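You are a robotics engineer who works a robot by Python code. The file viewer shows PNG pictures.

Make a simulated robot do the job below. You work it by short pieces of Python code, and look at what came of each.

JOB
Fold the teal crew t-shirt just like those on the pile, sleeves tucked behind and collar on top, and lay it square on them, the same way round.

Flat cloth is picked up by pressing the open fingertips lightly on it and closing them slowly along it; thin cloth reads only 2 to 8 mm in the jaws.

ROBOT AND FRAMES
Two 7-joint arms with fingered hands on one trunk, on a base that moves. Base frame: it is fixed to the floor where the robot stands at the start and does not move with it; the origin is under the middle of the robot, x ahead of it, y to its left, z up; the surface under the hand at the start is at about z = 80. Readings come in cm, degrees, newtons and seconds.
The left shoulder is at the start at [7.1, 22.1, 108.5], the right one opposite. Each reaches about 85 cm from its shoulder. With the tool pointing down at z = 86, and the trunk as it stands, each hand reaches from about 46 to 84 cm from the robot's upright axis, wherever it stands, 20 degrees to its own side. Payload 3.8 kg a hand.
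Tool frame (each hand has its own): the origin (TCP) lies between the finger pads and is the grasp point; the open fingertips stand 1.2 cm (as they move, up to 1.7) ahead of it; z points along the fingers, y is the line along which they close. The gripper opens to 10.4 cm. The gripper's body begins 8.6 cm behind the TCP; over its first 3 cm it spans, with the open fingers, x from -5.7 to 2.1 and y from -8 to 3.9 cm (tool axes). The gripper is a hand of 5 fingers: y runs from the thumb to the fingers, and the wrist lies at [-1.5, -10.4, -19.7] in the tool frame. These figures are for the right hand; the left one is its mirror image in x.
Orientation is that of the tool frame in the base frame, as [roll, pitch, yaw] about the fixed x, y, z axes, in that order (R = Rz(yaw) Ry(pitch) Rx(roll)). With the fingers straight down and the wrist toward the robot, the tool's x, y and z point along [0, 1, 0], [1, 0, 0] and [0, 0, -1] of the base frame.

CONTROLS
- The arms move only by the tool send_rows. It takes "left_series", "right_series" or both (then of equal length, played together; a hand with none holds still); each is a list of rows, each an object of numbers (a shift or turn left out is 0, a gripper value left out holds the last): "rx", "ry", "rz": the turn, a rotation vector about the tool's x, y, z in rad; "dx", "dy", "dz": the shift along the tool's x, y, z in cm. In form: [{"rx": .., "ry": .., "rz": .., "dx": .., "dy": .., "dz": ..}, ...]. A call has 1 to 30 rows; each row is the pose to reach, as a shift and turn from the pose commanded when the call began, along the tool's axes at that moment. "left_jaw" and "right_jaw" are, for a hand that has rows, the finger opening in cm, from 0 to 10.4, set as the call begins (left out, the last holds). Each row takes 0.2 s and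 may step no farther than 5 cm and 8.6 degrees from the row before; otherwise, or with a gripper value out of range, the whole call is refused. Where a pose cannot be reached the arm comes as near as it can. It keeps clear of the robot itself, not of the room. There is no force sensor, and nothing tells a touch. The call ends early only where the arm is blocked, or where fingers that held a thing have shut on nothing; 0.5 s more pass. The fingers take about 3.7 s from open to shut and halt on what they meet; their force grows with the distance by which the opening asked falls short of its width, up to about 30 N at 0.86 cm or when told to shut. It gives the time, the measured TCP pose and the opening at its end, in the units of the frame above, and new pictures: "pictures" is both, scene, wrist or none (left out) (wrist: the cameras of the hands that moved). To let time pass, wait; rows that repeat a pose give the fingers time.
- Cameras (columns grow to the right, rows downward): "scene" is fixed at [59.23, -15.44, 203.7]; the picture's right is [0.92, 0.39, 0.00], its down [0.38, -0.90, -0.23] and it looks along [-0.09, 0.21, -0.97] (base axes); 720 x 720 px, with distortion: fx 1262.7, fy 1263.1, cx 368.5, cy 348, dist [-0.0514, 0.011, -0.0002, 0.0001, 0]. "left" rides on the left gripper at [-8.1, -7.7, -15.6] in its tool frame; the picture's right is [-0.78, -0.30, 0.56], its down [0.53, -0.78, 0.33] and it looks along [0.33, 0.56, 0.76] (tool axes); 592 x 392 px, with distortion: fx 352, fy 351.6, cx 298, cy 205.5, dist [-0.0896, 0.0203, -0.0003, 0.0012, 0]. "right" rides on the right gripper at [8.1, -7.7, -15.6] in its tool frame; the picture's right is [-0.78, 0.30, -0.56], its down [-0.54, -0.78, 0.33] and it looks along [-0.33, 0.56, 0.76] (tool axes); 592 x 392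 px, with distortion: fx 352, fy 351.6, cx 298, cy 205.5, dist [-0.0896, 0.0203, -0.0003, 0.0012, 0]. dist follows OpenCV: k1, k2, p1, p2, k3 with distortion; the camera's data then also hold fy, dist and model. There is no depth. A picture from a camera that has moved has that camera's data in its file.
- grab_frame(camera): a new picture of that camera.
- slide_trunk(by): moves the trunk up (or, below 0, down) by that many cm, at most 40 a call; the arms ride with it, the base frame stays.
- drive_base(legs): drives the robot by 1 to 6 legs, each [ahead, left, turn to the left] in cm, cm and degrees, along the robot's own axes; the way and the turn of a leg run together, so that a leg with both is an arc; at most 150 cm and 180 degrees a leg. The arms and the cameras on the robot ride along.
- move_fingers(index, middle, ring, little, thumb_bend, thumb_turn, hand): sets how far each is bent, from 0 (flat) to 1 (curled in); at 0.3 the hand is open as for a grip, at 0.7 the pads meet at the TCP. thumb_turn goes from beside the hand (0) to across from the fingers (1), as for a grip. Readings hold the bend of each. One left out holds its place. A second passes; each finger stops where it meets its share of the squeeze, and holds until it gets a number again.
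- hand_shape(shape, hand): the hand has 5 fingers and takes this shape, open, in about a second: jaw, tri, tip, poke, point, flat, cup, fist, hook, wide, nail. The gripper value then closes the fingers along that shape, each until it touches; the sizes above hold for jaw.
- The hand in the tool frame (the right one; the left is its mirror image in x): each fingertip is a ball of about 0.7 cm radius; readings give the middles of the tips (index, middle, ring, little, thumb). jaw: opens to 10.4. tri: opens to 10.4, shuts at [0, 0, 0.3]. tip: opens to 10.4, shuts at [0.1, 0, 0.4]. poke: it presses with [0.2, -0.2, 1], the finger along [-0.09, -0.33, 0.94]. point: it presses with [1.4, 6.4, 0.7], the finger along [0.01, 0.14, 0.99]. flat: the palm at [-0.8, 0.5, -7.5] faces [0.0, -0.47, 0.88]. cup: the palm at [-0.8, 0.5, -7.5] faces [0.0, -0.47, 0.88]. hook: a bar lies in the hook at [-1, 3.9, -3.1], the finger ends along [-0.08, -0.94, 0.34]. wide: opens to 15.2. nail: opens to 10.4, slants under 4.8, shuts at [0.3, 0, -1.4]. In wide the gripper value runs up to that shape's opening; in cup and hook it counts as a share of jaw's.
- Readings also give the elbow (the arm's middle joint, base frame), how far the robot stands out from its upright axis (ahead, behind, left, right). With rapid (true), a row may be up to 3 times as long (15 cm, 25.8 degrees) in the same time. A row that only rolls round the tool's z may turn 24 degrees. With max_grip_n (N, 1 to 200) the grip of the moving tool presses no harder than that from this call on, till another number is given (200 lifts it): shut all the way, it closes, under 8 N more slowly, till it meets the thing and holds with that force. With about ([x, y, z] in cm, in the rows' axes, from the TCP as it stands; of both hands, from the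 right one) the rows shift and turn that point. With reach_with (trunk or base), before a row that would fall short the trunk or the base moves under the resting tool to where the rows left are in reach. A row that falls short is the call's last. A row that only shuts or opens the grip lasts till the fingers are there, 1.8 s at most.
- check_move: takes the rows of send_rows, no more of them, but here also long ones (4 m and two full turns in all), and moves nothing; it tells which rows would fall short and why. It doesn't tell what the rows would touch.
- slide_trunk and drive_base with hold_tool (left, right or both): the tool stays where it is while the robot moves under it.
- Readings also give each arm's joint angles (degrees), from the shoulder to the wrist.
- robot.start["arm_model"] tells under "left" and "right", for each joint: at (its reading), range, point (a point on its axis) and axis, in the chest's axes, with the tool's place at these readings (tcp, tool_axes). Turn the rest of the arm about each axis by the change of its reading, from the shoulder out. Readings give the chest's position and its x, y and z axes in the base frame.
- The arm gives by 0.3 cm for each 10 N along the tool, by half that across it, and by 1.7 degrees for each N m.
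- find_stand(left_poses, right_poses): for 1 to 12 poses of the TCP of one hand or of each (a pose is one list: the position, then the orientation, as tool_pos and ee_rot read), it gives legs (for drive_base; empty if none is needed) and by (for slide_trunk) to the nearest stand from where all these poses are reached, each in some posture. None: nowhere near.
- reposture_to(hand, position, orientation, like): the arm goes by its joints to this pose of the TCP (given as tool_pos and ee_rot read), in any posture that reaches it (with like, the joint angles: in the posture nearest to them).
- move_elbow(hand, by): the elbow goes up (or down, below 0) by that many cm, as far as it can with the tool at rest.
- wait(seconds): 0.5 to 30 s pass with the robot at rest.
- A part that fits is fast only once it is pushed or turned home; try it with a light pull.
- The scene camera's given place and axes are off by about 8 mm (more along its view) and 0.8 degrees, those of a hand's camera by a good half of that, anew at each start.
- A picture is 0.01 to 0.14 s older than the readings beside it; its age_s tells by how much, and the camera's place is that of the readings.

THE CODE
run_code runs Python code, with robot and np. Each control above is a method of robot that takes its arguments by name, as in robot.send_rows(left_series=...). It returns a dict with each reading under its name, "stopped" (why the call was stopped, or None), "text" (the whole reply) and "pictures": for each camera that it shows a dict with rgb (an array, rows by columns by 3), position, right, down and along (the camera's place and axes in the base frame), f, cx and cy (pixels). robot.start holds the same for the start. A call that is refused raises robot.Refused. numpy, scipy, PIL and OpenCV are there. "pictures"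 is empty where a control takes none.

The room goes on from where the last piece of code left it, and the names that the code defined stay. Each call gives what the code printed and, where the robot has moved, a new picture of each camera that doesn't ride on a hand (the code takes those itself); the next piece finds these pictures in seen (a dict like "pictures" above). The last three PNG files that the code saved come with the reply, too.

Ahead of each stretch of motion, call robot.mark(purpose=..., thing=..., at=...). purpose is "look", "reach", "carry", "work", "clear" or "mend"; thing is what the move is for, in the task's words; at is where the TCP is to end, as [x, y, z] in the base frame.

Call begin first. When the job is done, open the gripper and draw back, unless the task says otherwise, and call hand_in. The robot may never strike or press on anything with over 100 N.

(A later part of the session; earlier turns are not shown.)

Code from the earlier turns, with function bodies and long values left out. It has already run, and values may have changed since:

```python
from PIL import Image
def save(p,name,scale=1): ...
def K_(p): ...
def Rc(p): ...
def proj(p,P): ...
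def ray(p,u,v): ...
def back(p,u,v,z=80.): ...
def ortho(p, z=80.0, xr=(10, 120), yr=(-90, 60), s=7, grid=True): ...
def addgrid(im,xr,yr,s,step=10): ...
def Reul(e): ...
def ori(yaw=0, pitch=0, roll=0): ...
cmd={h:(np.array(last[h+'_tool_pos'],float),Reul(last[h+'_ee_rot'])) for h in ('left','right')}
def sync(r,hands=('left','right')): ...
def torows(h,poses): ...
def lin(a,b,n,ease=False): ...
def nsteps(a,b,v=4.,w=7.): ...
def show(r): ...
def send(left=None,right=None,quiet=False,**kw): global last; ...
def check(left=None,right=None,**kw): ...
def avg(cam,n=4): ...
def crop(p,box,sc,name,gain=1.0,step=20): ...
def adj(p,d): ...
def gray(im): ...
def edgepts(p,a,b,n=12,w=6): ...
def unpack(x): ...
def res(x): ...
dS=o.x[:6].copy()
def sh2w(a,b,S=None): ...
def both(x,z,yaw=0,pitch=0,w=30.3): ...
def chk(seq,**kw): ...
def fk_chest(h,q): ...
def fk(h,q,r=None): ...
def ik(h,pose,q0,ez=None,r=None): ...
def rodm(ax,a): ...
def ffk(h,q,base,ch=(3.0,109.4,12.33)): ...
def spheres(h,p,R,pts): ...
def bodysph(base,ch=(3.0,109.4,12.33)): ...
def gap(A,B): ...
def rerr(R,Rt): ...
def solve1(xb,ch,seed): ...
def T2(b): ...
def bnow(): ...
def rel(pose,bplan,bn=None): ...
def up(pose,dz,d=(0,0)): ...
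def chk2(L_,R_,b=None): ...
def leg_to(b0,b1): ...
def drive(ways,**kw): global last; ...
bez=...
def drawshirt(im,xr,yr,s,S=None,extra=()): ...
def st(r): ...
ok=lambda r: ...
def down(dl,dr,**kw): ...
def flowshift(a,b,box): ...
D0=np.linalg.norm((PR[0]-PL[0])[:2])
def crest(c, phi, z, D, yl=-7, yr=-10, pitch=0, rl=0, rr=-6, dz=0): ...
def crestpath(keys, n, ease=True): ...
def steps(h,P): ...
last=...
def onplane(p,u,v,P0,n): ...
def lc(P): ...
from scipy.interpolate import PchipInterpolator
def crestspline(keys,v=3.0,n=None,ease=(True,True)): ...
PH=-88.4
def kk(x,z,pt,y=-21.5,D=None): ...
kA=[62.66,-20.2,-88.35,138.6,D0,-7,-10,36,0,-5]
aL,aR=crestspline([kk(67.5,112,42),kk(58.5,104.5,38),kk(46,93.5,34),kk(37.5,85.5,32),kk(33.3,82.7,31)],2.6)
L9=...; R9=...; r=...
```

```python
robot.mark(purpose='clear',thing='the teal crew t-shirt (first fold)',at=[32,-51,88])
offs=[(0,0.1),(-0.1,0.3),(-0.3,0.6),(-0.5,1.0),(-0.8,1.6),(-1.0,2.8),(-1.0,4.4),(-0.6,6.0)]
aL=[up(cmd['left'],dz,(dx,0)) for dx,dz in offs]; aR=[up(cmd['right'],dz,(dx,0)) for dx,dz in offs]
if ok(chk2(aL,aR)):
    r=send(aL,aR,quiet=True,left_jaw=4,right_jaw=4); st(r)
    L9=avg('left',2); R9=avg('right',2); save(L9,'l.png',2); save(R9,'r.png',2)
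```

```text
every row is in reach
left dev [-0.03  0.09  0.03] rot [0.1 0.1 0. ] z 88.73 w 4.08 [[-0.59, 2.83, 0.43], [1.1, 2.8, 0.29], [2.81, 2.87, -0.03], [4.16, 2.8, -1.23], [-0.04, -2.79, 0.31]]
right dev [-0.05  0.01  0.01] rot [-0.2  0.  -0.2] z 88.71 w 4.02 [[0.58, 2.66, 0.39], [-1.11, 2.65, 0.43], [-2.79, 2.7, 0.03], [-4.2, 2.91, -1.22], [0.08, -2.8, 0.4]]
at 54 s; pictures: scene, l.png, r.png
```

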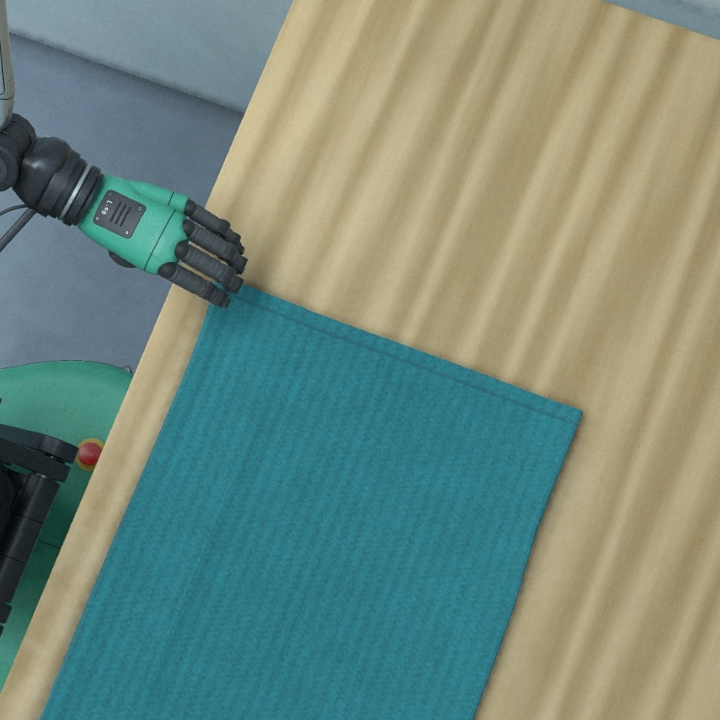

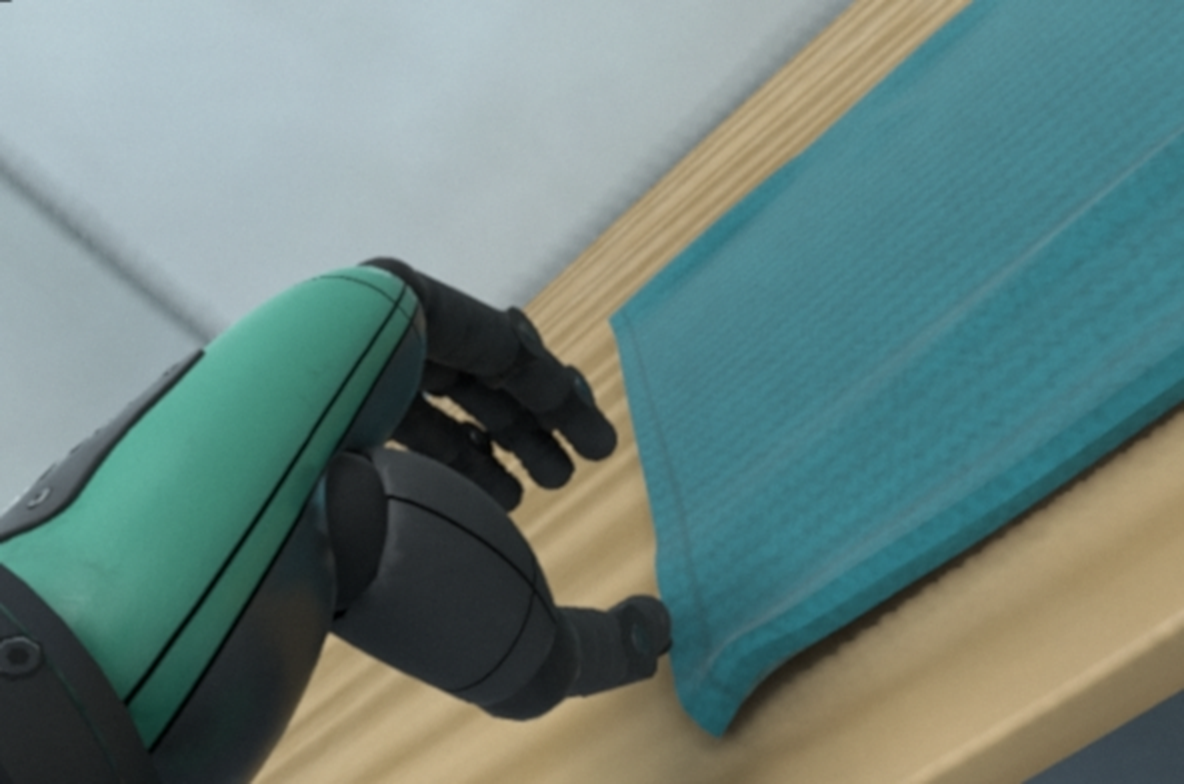

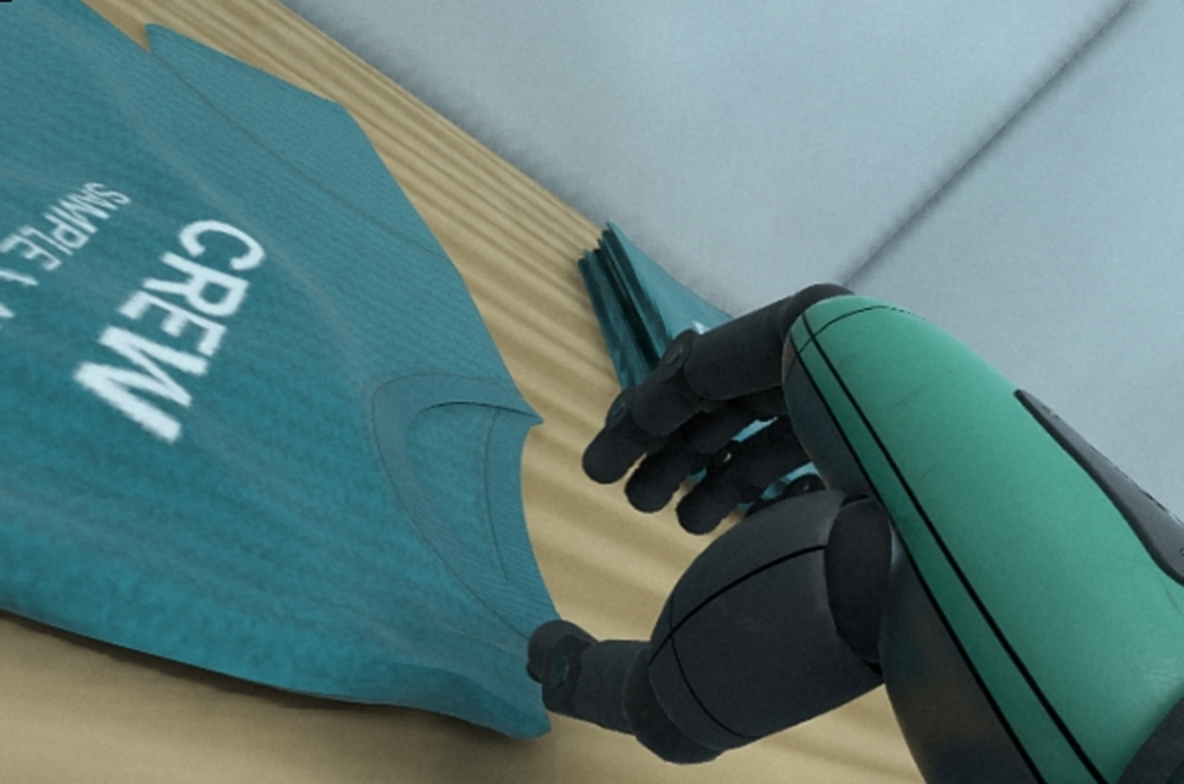

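```python
S9=adj(avg('scene',3),dS)
xr=(22,92); yr=(-70,20); s=12
Image.fromarray(ortho(S9,81.0,xr,yr,s)).save('a.png')
Image.fromarray(ortho(R9,81.0,xr,yr,s)).save('b.png')
Image.fromarray(ortho(L9,81.0,xr,yr,s)).save('c.png')
```

```text
at 54 s; pictures: a.png, b.png, c.png
```

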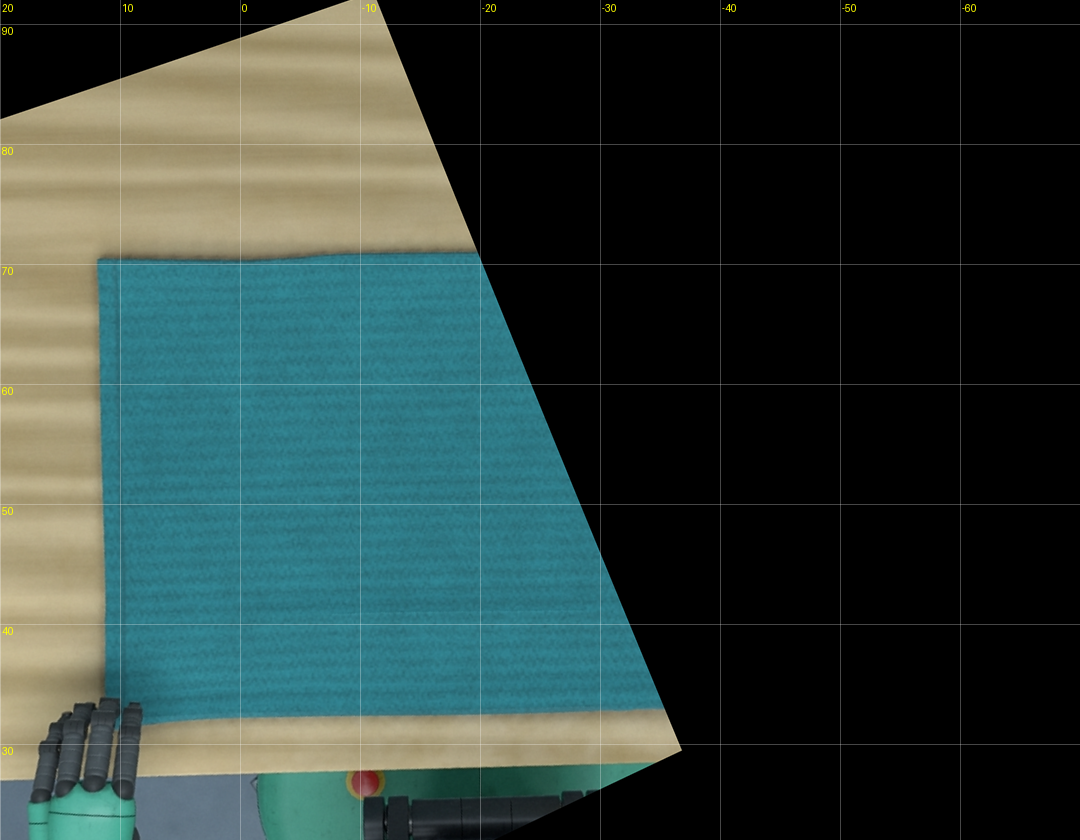

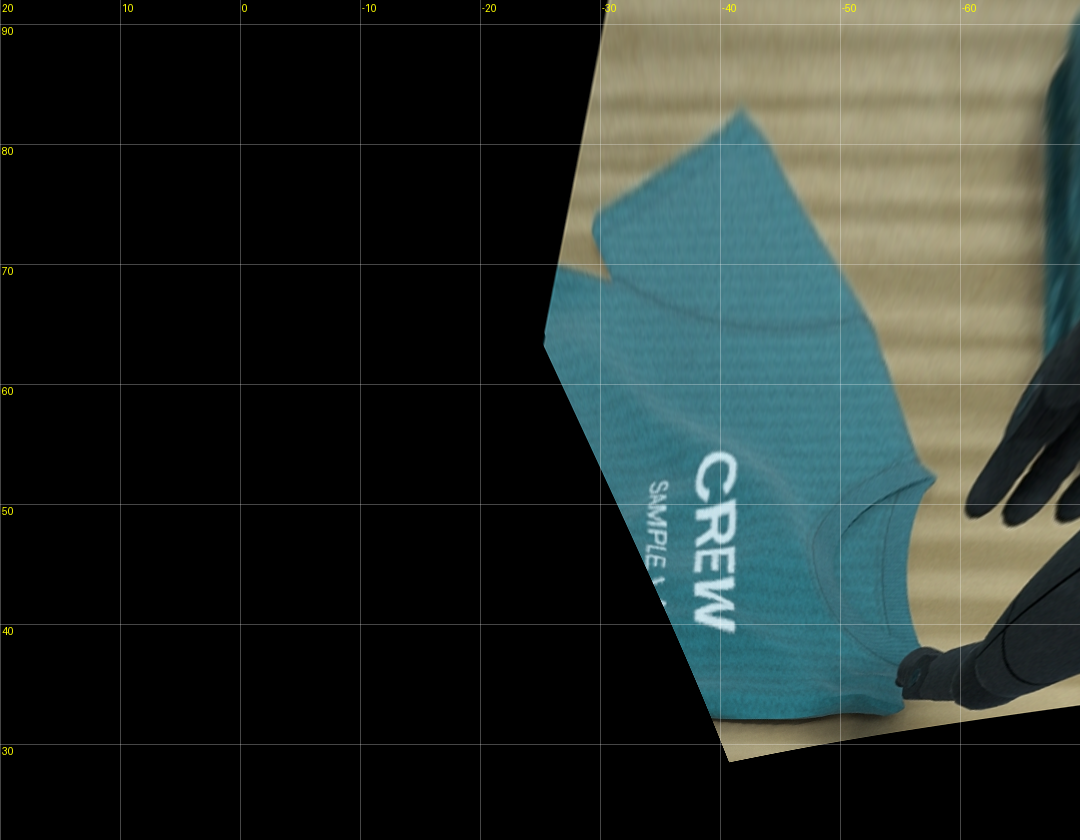

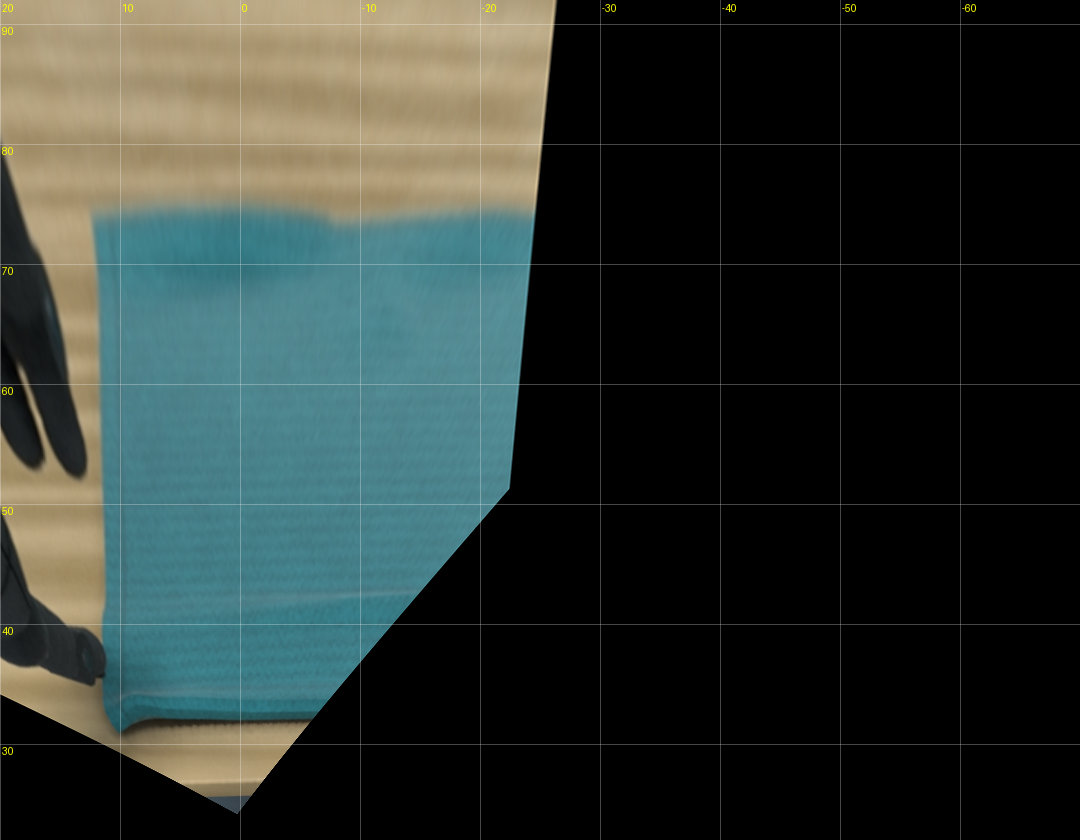

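```python
robot.mark(purpose='reach',thing='the teal crew t-shirt (left fold line, at hem and shoulder)',at=[60.5,-50.5,81.4])
TL=(np.array([44,8.3,99.]),ori(1.5,0)); TR=(np.array([44,-51,99.]),ori(0,0))
aL=bez(cmd['left'],[34,8,97],TL,8); aR=bez(cmd['right'],[35.5,-51,97],TR,8)
print(steps('left',aL),steps('right',aR))
if ok(chk2(aL,aR)):
    r=send(aL,aR,quiet=True); st(r); print(r['left_joint angles'],r['right_joint angles'])
    L10=avg('left',3); R10=avg('right',3); S10=adj(avg('scene',2),dS); save(R10,'r.png',2)
    xr=(26,90); yr=(-70,-15); s=16
    Image.fromarray(ortho(R10,81.1,xr,yr,s)).save('b.png')
    Image.fromarray(ortho(L10,81.0,(26,90),(-30,20),12)).save('c.png')
```

```text
(np.float64(2.51), np.float64(4.9)) (np.float64(2.28), np.float64(4.99))
left hand would fall short: row 3, 4, 5, 6 (row 3: joint 4 at its end (1 is at the shoulder); short by 0.8 cm and 1.0 degrees; another posture of the arm reaches the last pose; with reach_with the robot looks for a place from which the rows are in reach)
right hand would fall short: row 3, 4, 5, 6, 7, 8 (row 3: joint 4 at its end (1 is at the shoulder); short by 2.2 cm and 5.0 degrees; another posture of the arm reaches the last pose; with reach_with the robot looks for a place from which the rows are in reach)
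at 54 s; pictures: scene
```

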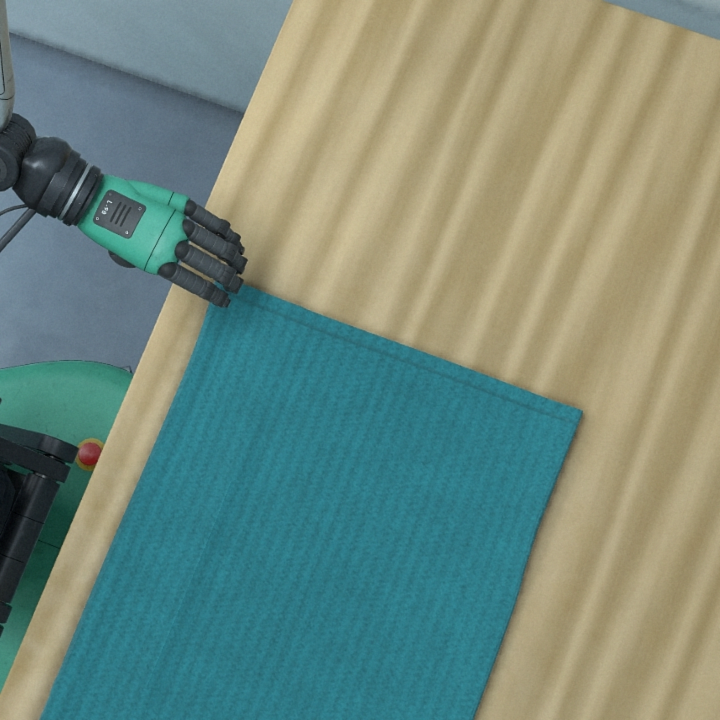

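```python
TL=(np.array([46,8.3,98.]),ori(1.5,-3)); TR=(np.array([46,-51,98.]),ori(0,-3))
aL=bez(cmd['left'],[37,8,91],TL,8); aR=bez(cmd['right'],[38,-51,91],TR,8)
print(steps('left',aL),steps('right',aR))
def k2_(x,z,pt,y=-21.3,D=59): return [x,y,PH,z,D,0,0,pt,0,0]
seq=[k2_(60.5,86,0),k2_(60.5,81,0),k2_(54,90,-10),k2_(45,99,-20),k2_(35,106.5,-25),k2_(45,99,-25),k2_(54,90,-25),k2_(60,82.5,-25)]
PP=[crest(k[:2],*k[2:]) for k in seq]
chk2(aL+[p[0] for p in PP],aR+[p[1] for p in PP])
if ok(chk2(aL,aR)):
    r=send(aL,aR,quiet=True); st(r); print(r['left_joint angles'],r['right_joint angles'])
    L10=avg('left',3); R10=avg('right',3); S10=adj(avg('scene',2),dS); save(R10,'r.png',2)
    xr=(26,90); yr=(-70,-15); s=16
    Image.fromarray(ortho(R10,81.1,xr,yr,s)).save('b.png')
    Image.fromarray(ortho(L10,81.0,(26,90),(-30,20),12)).save('c.png')
```

```text
(np.float64(2.79), np.float64(5.35)) (np.float64(2.58), np.float64(5.43))
every row is in reach
every row is in reach
left dev [-0.1   0.05  0.07] rot [-0.   0.2 -0.1] z 98.07 w 4.08 [[-0.59, 2.83, 0.43], [1.11, 2.76, 0.4], [2.81, 2.87, -0.03], [4.16, 2.8, -1.23], [-0.04, -2.79, 0.31]]
right dev [ 0.07 -0.01  0.  ] rot [-0.  -0.1 -0. ] z 98.0 w 4.02 [[0.58, 2.66, 0.39], [-1.11, 2.65, 0.43], [-2.7, 2.76, -0.06], [-4.2, 2.91, -1.22], [0.08, -2.8, 0.4]]
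[20.6, 78.2, -32.6, 126.2, 48.2, -61.8, 48.8] [-39.6, 97.4, 21.0, 129.1, 49.3, -50.1, 62.5]
at 57 s; pictures: scene, r.png, b.png, c.png
```

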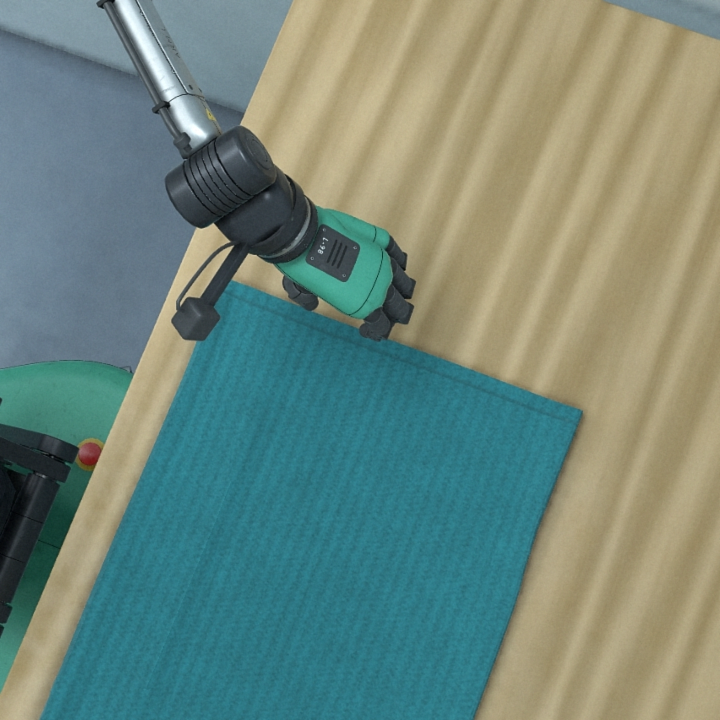

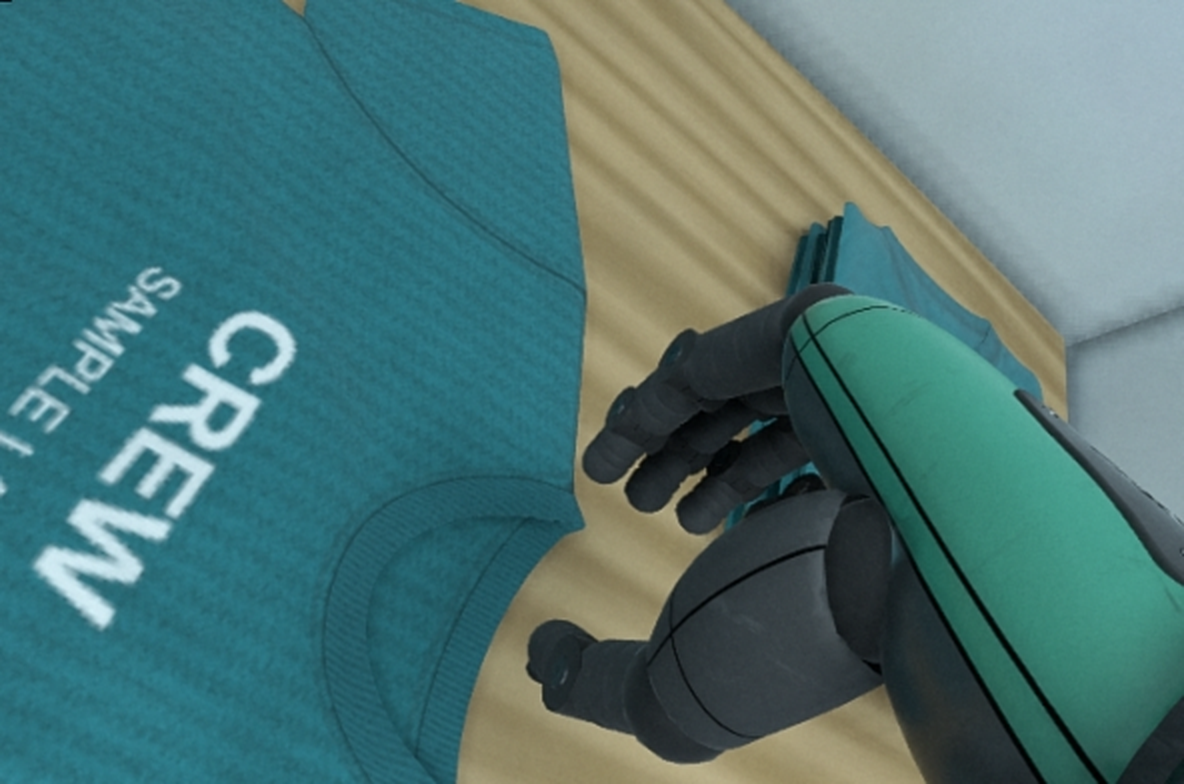

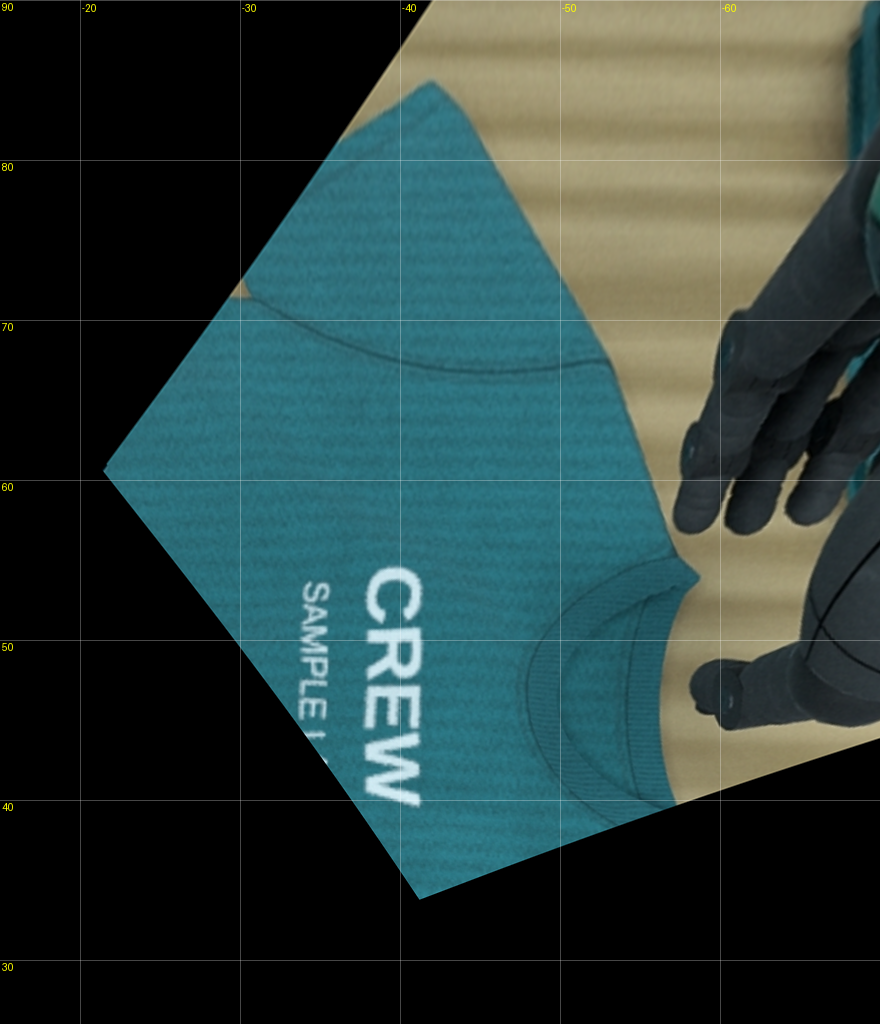

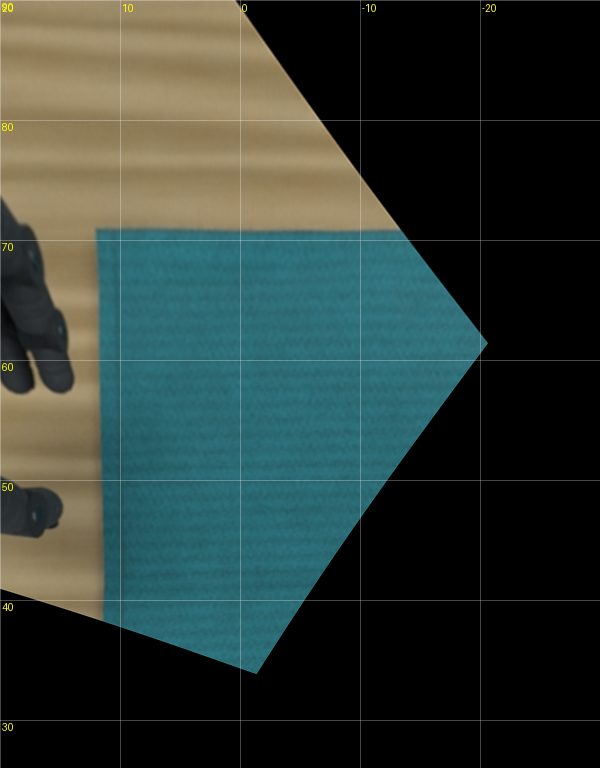

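```python
PL=(np.array([60.5,8.3,81.35]),ori(1.2,0.5)); PR=(np.array([61.2,-51.4,81.45]),ori(0.8,0.5))
aL=bez(cmd['left'],[60.5,8.3,94],up(PL,1.0),9)+[up(PL,0.3),PL]; aR=bez(cmd['right'],[61.2,-51.4,94],up(PR,1.0),9)+[up(PR,0.3),PR]
print(steps('left',aL),steps('right',aR))
if ok(chk2(aL,aR)):
    r=send(aL,aR,quiet=True); st(r); print(r['left_joint angles'],r['right_joint angles'])
    L11=avg('left',2); R11=avg('right',2); save(L11,'l.png',2); save(R11,'r.png',2)
```

```text
(np.float64(3.08), np.float64(0.49)) (np.float64(3.17), np.float64(0.5))
right hand would fall short: row 7, 8, 9, 10, 11 (row 7: joint 1, 2 at its end (1 is at the shoulder); short by 1.6 cm and 0.0 degrees; another posture of the arm reaches the last pose; with reach_with the robot looks for a place from which the rows are in reach)
at 57 s; pictures: scene
```

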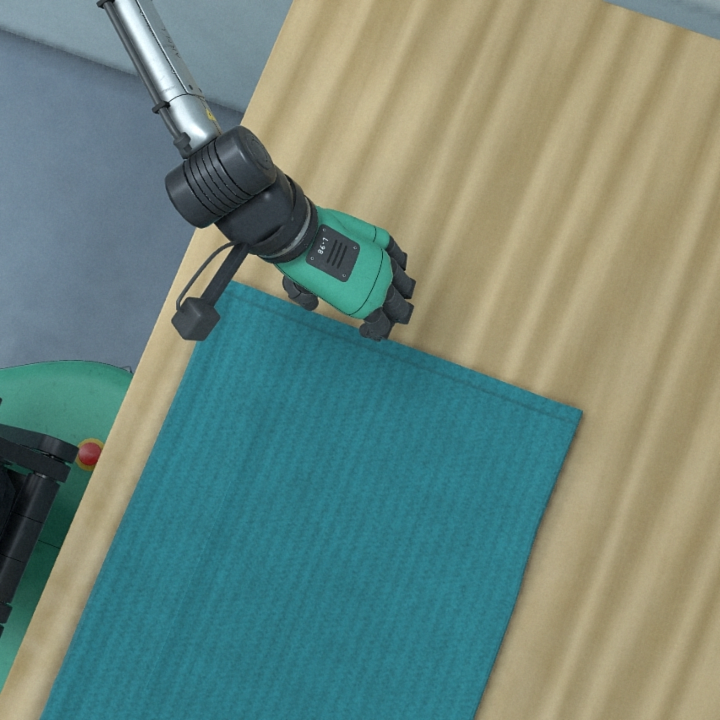

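```python
print(last['left_elbow'],last['right_elbow'])
for h in ('right',):
    q=np.array(last[h+'_joint angles'])
    for ez in (128,124,120,116,112):
        q,e,el=ik(h,cmd[h],q,ez); print(h,ez,q.round(0),round(e,2),el.round(0))
print()
for k in seq:
    q=np.array([20,50,-10,90,45,-60,35.])
    for ez in (110,116,122):
        q,e,el=ik('right',crest(k[:2],*k[2:])[1],q,ez); print(k[0],k[3],k[7],ez,q.round(0),round(e,2),el.round(0))
```

```text
[9.82, 28.6, 121.5] [13.21, -72.7, 129.6]
right 128 [-56.  94.  39. 129.  49. -52.  60.] 0.0 [ 13. -73. 128.]
right 124 [-66.  93.  49. 129.  49. -53.  59.] 0.05 [ 12. -73. 128.]
right 120 [-66.  93.  49. 129.  49. -53.  59.] 0.11 [ 12. -73. 127.]
right 116 [-66.  93.  49. 129.  49. -53.  59.] 0.17 [ 12. -73. 127.]
right 112 [-66.  93.  49. 129.  49. -53.  59.] 0.23 [ 12. -73. 127.]

60.5 86 0 110 [ 31.  46. -39.  85.  36. -52.  28.] 0.0 [ 20. -63. 110.]
60.5 86 0 116 [ 50.  55. -70.  85.  43. -43.  42.] 0.0 [ 23. -66. 116.]
60.5 86 0 122 [  76.   56. -106.   85.   47.  -34.   57.] 0.0 [ 26. -66. 122.]
60.5 81 0 110 [ 34.  45. -48.  77.  36. -43.  31.] 0.0 [ 21. -63. 110.]
60.5 81 0 116 [ 55.  52. -83.  77.  42. -34.  49.] 0.0 [ 24. -65. 116.]
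60.5 81 0 122 [  80.   48. -121.   77.   42.  -24.   71.] 0.0 [ 28. -63. 122.]
54 90 -10 110 [ 23.  49. -28.  99.  41. -71.  26.] 0.0 [ 18. -65. 110.]
54 90 -10 116 [ 40.  61. -53.  99.  50. -61.  36.] 0.0 [ 19. -68. 116.]
54 90 -10 122 [ 69.  65. -89.  99.  57. -51.  45.] 0.0 [ 22. -69. 122.]
45 99 -20 110 [ 15.  50.  -9. 118.  49. -98.  27.] 0.0 [ 15. -66. 110.]
45 99 -20 116 [ 23.  64. -23. 118.  59. -87.  35.] 0.0 [ 15. -70. 116.]
45 99 -20 122 [ 45.  75. -50. 118.  67. -76.  40.] 0.0 [ 16. -71. 122.]
35 106.5 -25 110 [   5.   53.   10.  136.   63. -115.   34.] 0.02 [ 12. -68. 111.]
35 106.5 -25 116 [   1.   65.   11.  136.   70. -105.   38.] 0.0 [ 11. -71. 116.]
35 106.5 -25 122 [ -9.  78.  16. 136.  77. -93.  42.] 0.0 [ 10. -73. 122.]
45 99 -25 110 [  20.   49.  -12.  113.   51. -102.   26.] 0.0 [ 17. -65. 110.]
45 99 -25 116 [ 29.  63. -28. 113.  62. -91.  33.] 0.0 [ 17. -69. 116.]
45 99 -25 122 [ 52.  73. -57. 113.  71. -80.  38.] 0.0 [ 18. -71. 122.]
54 90 -25 110 [ 35.  41. -31.  85.  46. -86.  19.] 0.0 [ 22. -62. 110.]
54 90 -25 116 [ 51.  52. -58.  85.  61. -75.  27.] 0.0 [ 24. -65. 116.]
54 90 -25 122 [ 74.  56. -91.  85.  75. -63.  32.] 0.0 [ 25. -66. 122.]
60 82.5 -25 110 [ 45.  28. -35.  53.  41. -73.   8.] 0.0 [ 27. -56. 110.]
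60 82.5 -25 116 [ 62.  38. -77.  53.  71. -60.  17.] 0.0 [ 29. -59. 116.]
60 82.5 -25 122 [  82.   35. -120.   53.  101.  -46.   19.] 0.0 [ 32. -58. 122.]
at 57 s; pictures: none, as the robot has not moved
```

```python
T=(np.array([60,-51.4,91.]),ori(0.8,0))
q0=np.array(last['right_joint angles']); q1,e,el=ik('right',T,np.array([33,50,-40,90,40,-55,30.]),114); print(q1.round(0),e)
path=np.array([fk('right',q0+(q1-q0)*t)[0] for t in np.linspace(0,1,9)]); print(path.round(1))
if path[:,2].min()>88 and path[:,1].min()>-64:
    r=robot.reposture_to(hand='right',position=[float(v) for v in T[0]],orientation=[float(v) for v in T[1].as_euler('xyz',degrees=True)],like=[float(v) for v in q1]); last=r; show(r); cmd['right']=T; st(r)
    aL=bez(cmd['left'],[60.5,8.3,94],up(PL,1.0),9)+[up(PL,0.3),PL]; aR=bez(cmd['right'],[61.2,-51.4,87],up(PR,1.0),9)+[up(PR,0.3),PR]
    if not r['stopped'] and ok(chk2(aL,aR)):
        r=send(aL,aR,quiet=True); st(r); print(r['left_joint angles'],r['right_joint angles'])
        L11=avg('left',2); R11=avg('right',2); save(L11,'l.png',2); save(R11,'r.png',2)
```

```text
[ 36.  56. -46.  94.  42. -55.  35.] 2.3662954011770147e-05
[[ 46.  -51.   98. ]
 [ 47.6 -55.4  97.9]
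 [ 48.8 -58.6  97.1]
 [ 49.8 -60.5  95.9]
 [ 51.1 -60.9  94.3]
 [ 52.8 -59.9  92.7]
 [ 54.8 -57.8  91.5]
 [ 57.3 -54.8  90.9]
 [ 60.  -51.4  91. ]]
stopped None
time_s 59.5
left_tool_pos [45.95, 8.39, 98.03]
left_ee_rot [-176.9, -0.1, 91.4]
left_gripper_width 4.08
left_joint angles [20.6, 78.2, -32.6, 126.2, 48.1, -61.8, 48.9]
left_elbow [9.82, 28.6, 121.5]
right_tool_pos [59.98, -51.39, 90.99]
right_ee_rot [-179.8, 0.3, 90.8]
right_gripper_width 4.02
right_joint angles [35.1, 55.0, -43.7, 94.1, 41.0, -55.9, 34.4]
right_elbow [19.7, -66.4, 113.6]
robot x, y, heading [4.62, -21.67, 1.5]
trunk travel left (down, up) [-35.0, 10.6]
chest position [2.51, -22.02, 127.89]
left dev [-0.05  0.09  0.03] rot [ 0.1  0.1 -0.1] z 98.03 w 4.08 [[-0.59, 2.83, 0.43], [1.11, 2.76, 0.4], [2.81, 2.87, -0.03], [4.16, 2.8, -1.23], [-0.04, -2.79, 0.31]]
right dev [-0.02  0.01 -0.01] rot [-0.3  0.2 -0. ] z 90.99 w 4.02 [[0.58, 2.66, 0.39], [-1.11, 2.65, 0.43], [-2.86, 2.74, 0.03], [-4.2, 2.91, -1.22], [0.08, -2.8, 0.4]]
every row is in reach
left dev [0.02 0.04 0.3 ] rot [-0. -0. -0.] z 81.65 w 4.11 [[-0.58, 2.73, 0.42], [1.11, 2.76, 0.4], [2.81, 2.87, -0.03], [4.16, 2.8, -1.23], [-0.02, -2.89, 0.37]]
right dev [-0.07  0.01  0.06] rot [ 0.1 -0.1 -0. ] z 81.51 w 4.02 [[0.58, 2.66, 0.39], [-1.11, 2.65, 0.43], [-2.86, 2.74, 0.03], [-4.2, 2.91, -1.22], [0.08, -2.8, 0.4]]
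[32.2, 41.0, -43.5, 76.8, 32.9, -45.8, 29.1] [32.1, 45.9, -46.4, 78.6, 35.0, -43.5, 32.1]
at 62 s; pictures: scene, l.png, r.png
```

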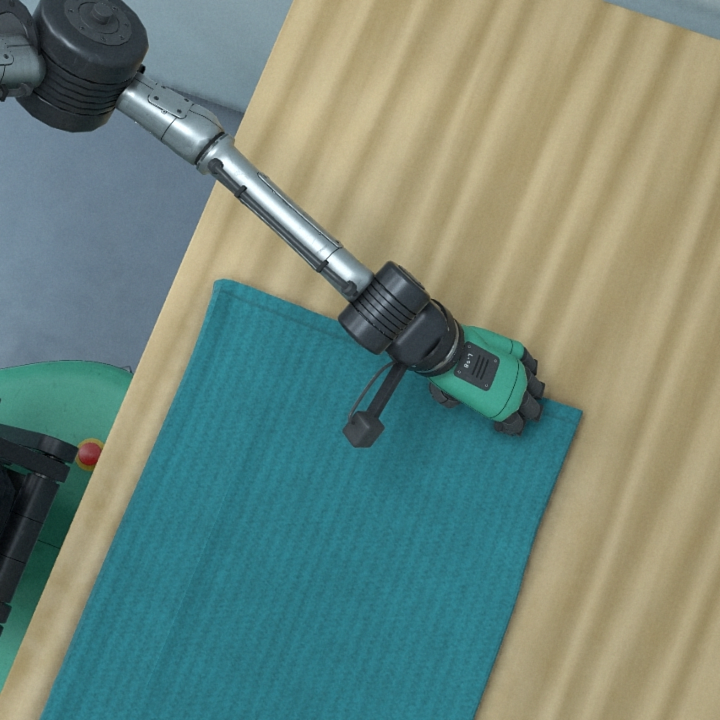

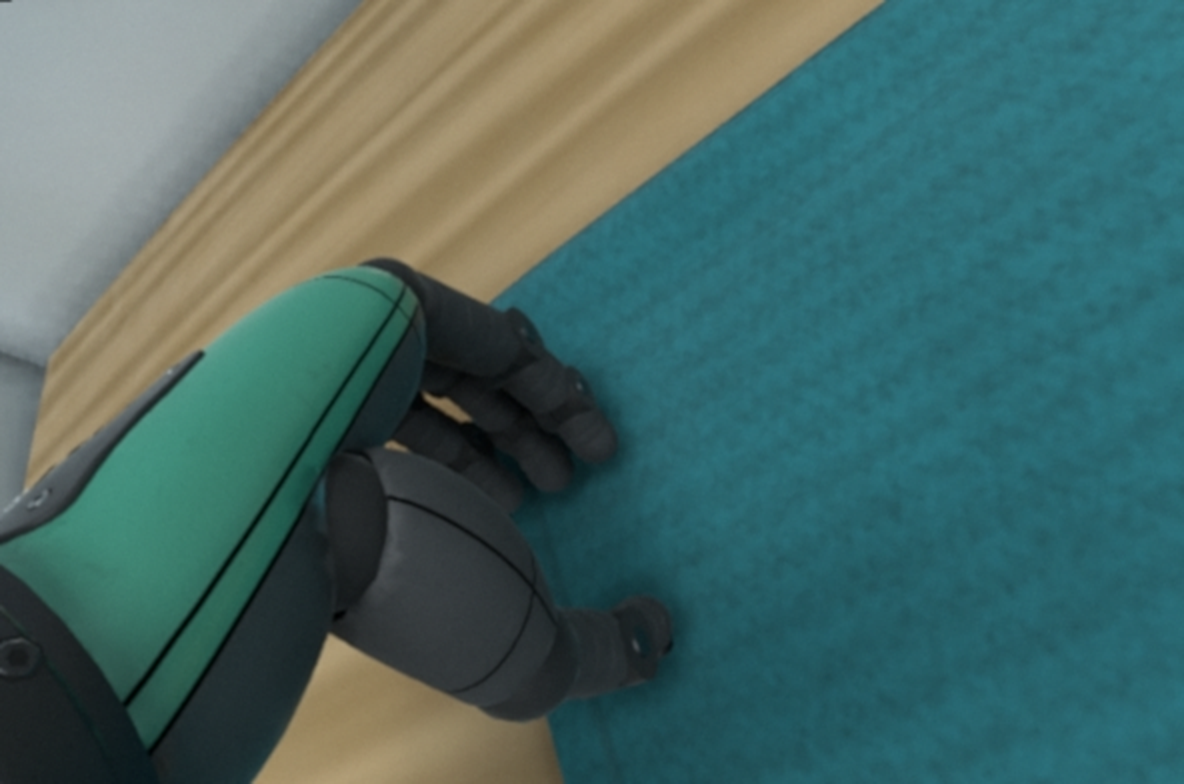

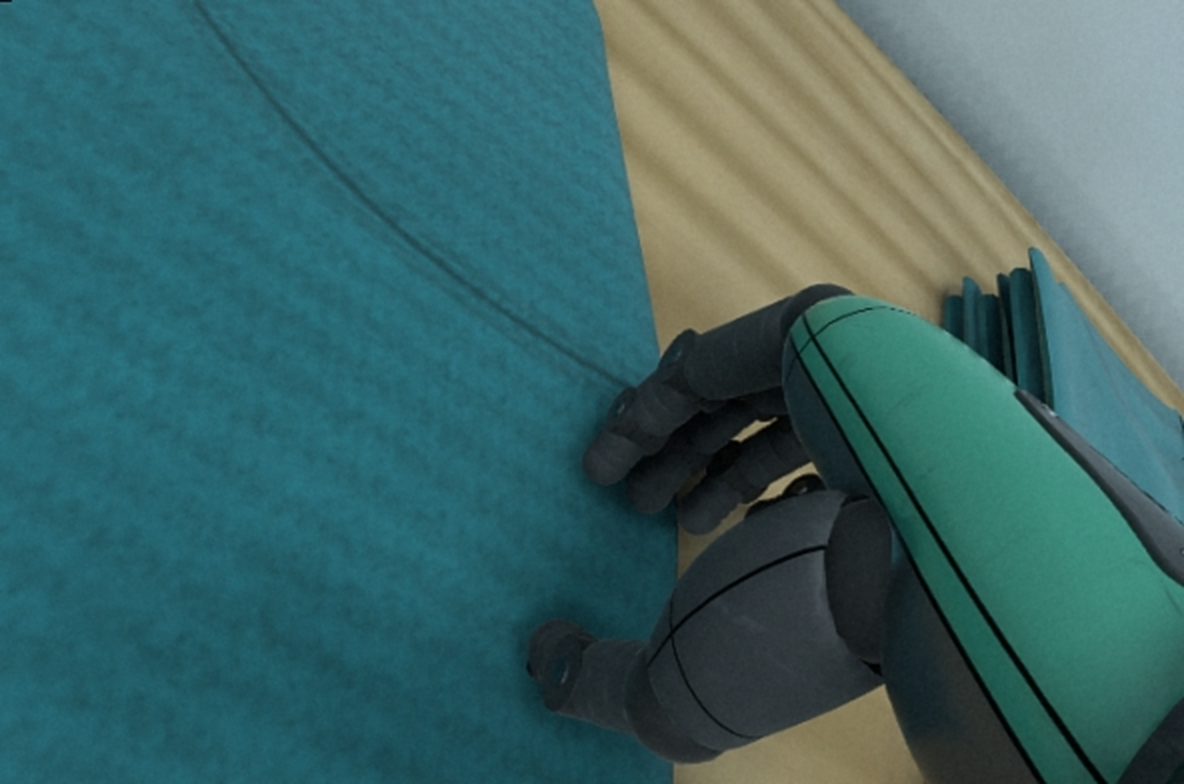

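```python
r=send(right=[up(cmd['right'],-0.3)],quiet=True); st(r)
dv=r['right_tool_pos'][2]-cmd['right'][0][2]
if dv>0.2:
    robot.mark(purpose='work',thing='the teal crew t-shirt: fold the left side and sleeve behind',at=[60,-51.4,82.6])
    sh_=[0.3,0.6,0.9,1.2,1.5,1.75,1.9,1.9,1.9]
    aL=[up(cmd['left'],0,(-d,0)) for d in sh_]; aR=[up(cmd['right'],0,(-d,0)) for d in sh_]
    r=send(aL,aR,quiet=True,left_jaw=0,right_jaw=0); st(r)
    L12=avg('left',2); R12=avg('right',2); save(L12,'l.png',2); save(R12,'r.png',2)
```

```text
left dev [0.02 0.04 0.32] rot [ 0.  -0.2 -0. ] z 81.67 w 4.02 [[-0.58, 2.73, 0.42], [1.11, 2.76, 0.4], [2.81, 2.87, -0.03], [4.16, 2.8, -1.23], [-0.01, -2.76, 0.31]]
right dev [-0.02  0.05  0.32] rot [ 0.1 -0.1 -0. ] z 81.47 w 4.05 [[0.58, 2.66, 0.39], [-1.11, 2.65, 0.43], [-2.86, 2.74, 0.03], [-4.2, 2.91, -1.22], [0.02, -2.85, 0.33]]
left dev [-0.02 -0.04  0.37] rot [ 0.  -0.2 -0.1] z 81.72 w 0.0 [[-0.59, 0.65, 0.45], [1.47, 0.37, 0.45], [2.81, 0.02, 0.07], [4.32, 0.19, -1.23], [0.08, -0.87, 0.36]]
right dev [ 0.05 -0.01  0.37] rot [ 0.  -0.4  0. ] z 81.52 w 0.0 [[0.67, 0.51, 0.51], [-0.97, 0.39, 0.57], [-2.79, 0.0, 0.09], [-4.23, 0.15, -1.21], [0.0, -1.01, 0.34]]
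at 66 s; pictures: scene, l.png, r.png
```

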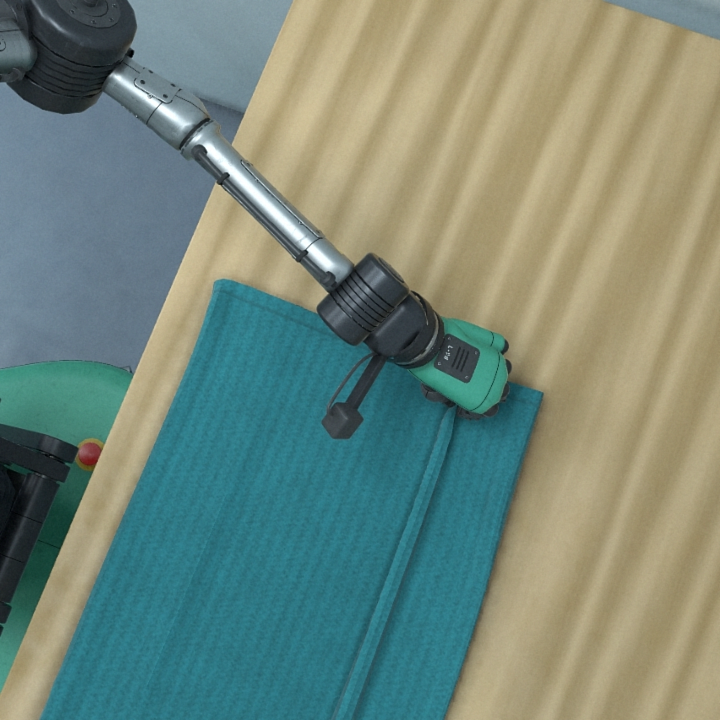

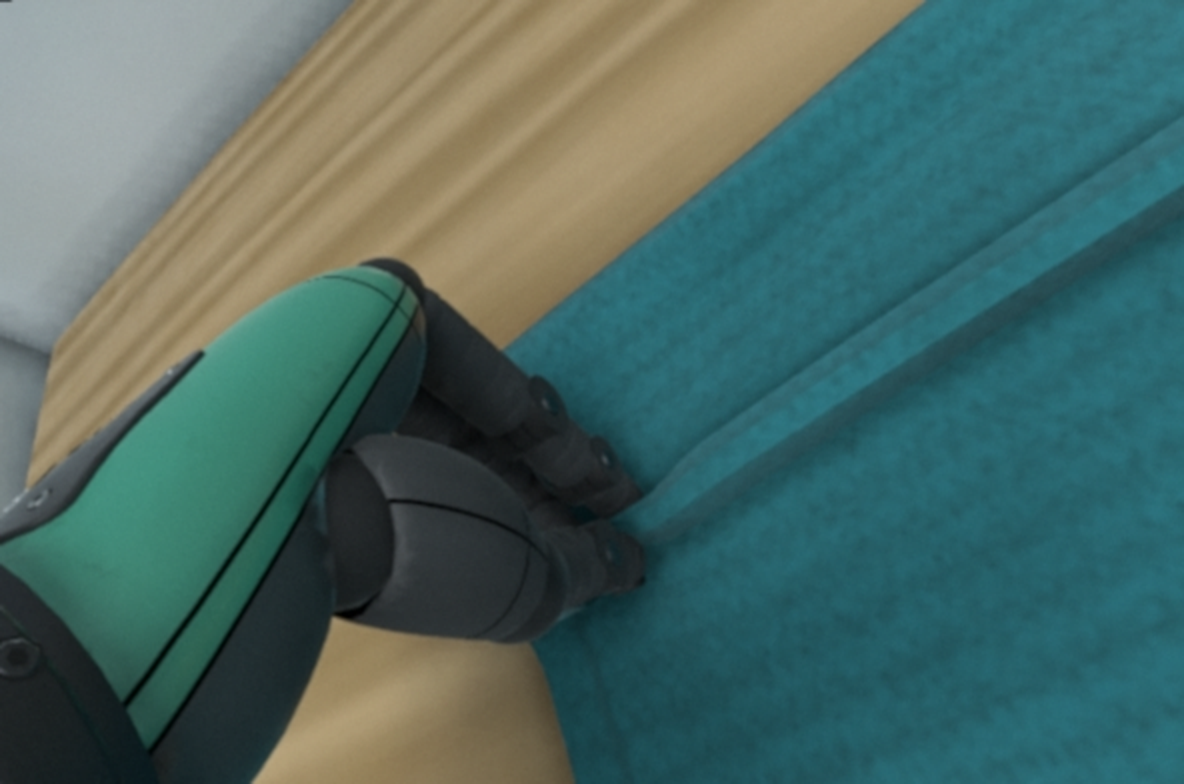

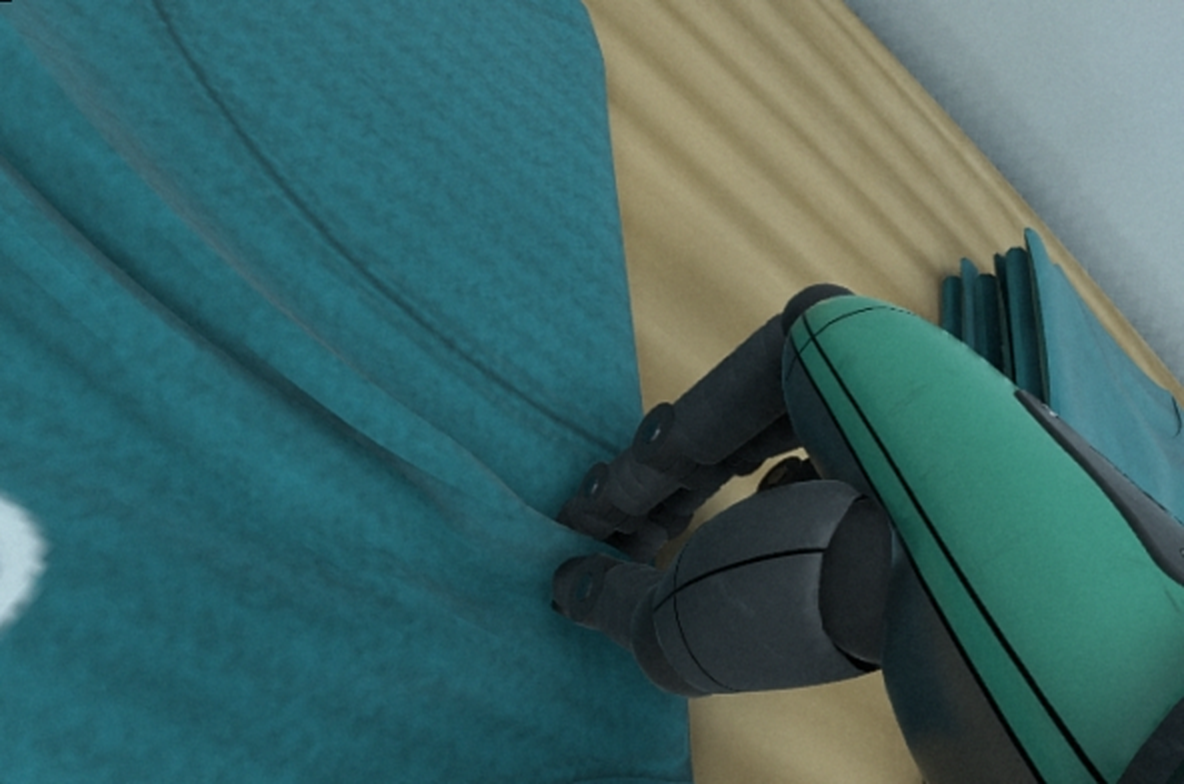

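```python
c0=(cmd['left'][0]+cmd['right'][0])/2; dv_=cmd['right'][0]-cmd['left'][0]; D1=np.linalg.norm(dv_[:2]); PH1=np.degrees(np.arctan2(dv_[1],dv_[0])); print(c0,D1,PH1)
def k3(x,z,pt,D=None): return [x,c0[1],PH1,z,D or D1+0.3,0.4,0.1,pt,0,0]
aL,aR=crestspline([k3(c0[0],c0[2],0.5,D1),k3(58.3,83,-1),k3(56.4,85.6,-4),k3(51.4,91.5,-11),k3(46,97.5,-18),k3(40,103.3,-23),k3(34.8,106.3,-25)],2.3)
print(len(aL),steps('left',aL),steps('right',aR))
bL,bR=crestspline([k3(34.8,106.3,-25),k3(38.8,104.6,-25),k3(46.8,97.5,-25),k3(52.2,91.5,-25),k3(57,85.8,-25),k3(59.4,82.7,-25)],3.4)
if ok(chk2(aL+bL,aR+bR)):
    r=send(aL,aR,quiet=True); st(r); print(r['left_joint angles'],r['right_joint angles'])
    L13=avg('left',2); R13=avg('right',2); save(L13,'l.png',2); save(R13,'r.png',2)
```

```text
[ 58.95 -21.55  81.25] 59.70410371155403 -89.32822097478834
17 (np.float64(2.34), np.float64(2.14)) (np.float64(2.34), np.float64(2.14))
every row is in reach
left dev [-0.07  0.03  0.  ] rot [-0.1 -0.3  0.2] z 106.3 w 0.0 [[-0.65, 0.62, 0.57], [1.42, 0.36, 0.49], [2.77, 0.02, 0.01], [4.32, 0.19, -1.23], [0.0, -0.88, 0.45]]
right dev [ 0.03  0.02 -0.01] rot [ 0.2 -0.1  0. ] z 106.29 w 0.0 [[0.67, 0.51, 0.51], [-1.15, 0.55, 0.57], [-2.82, 0.07, 0.08], [-4.23, 0.15, -1.21], [0.0, -1.01, 0.34]]
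[25.4, 96.4, -23.8, 135.9, 85.5, -76.9, 44.0] [33.1, 100.8, -32.6, 137.0, 87.5, -73.7, 43.5]
at 71 s; pictures: scene, l.png, r.png
```

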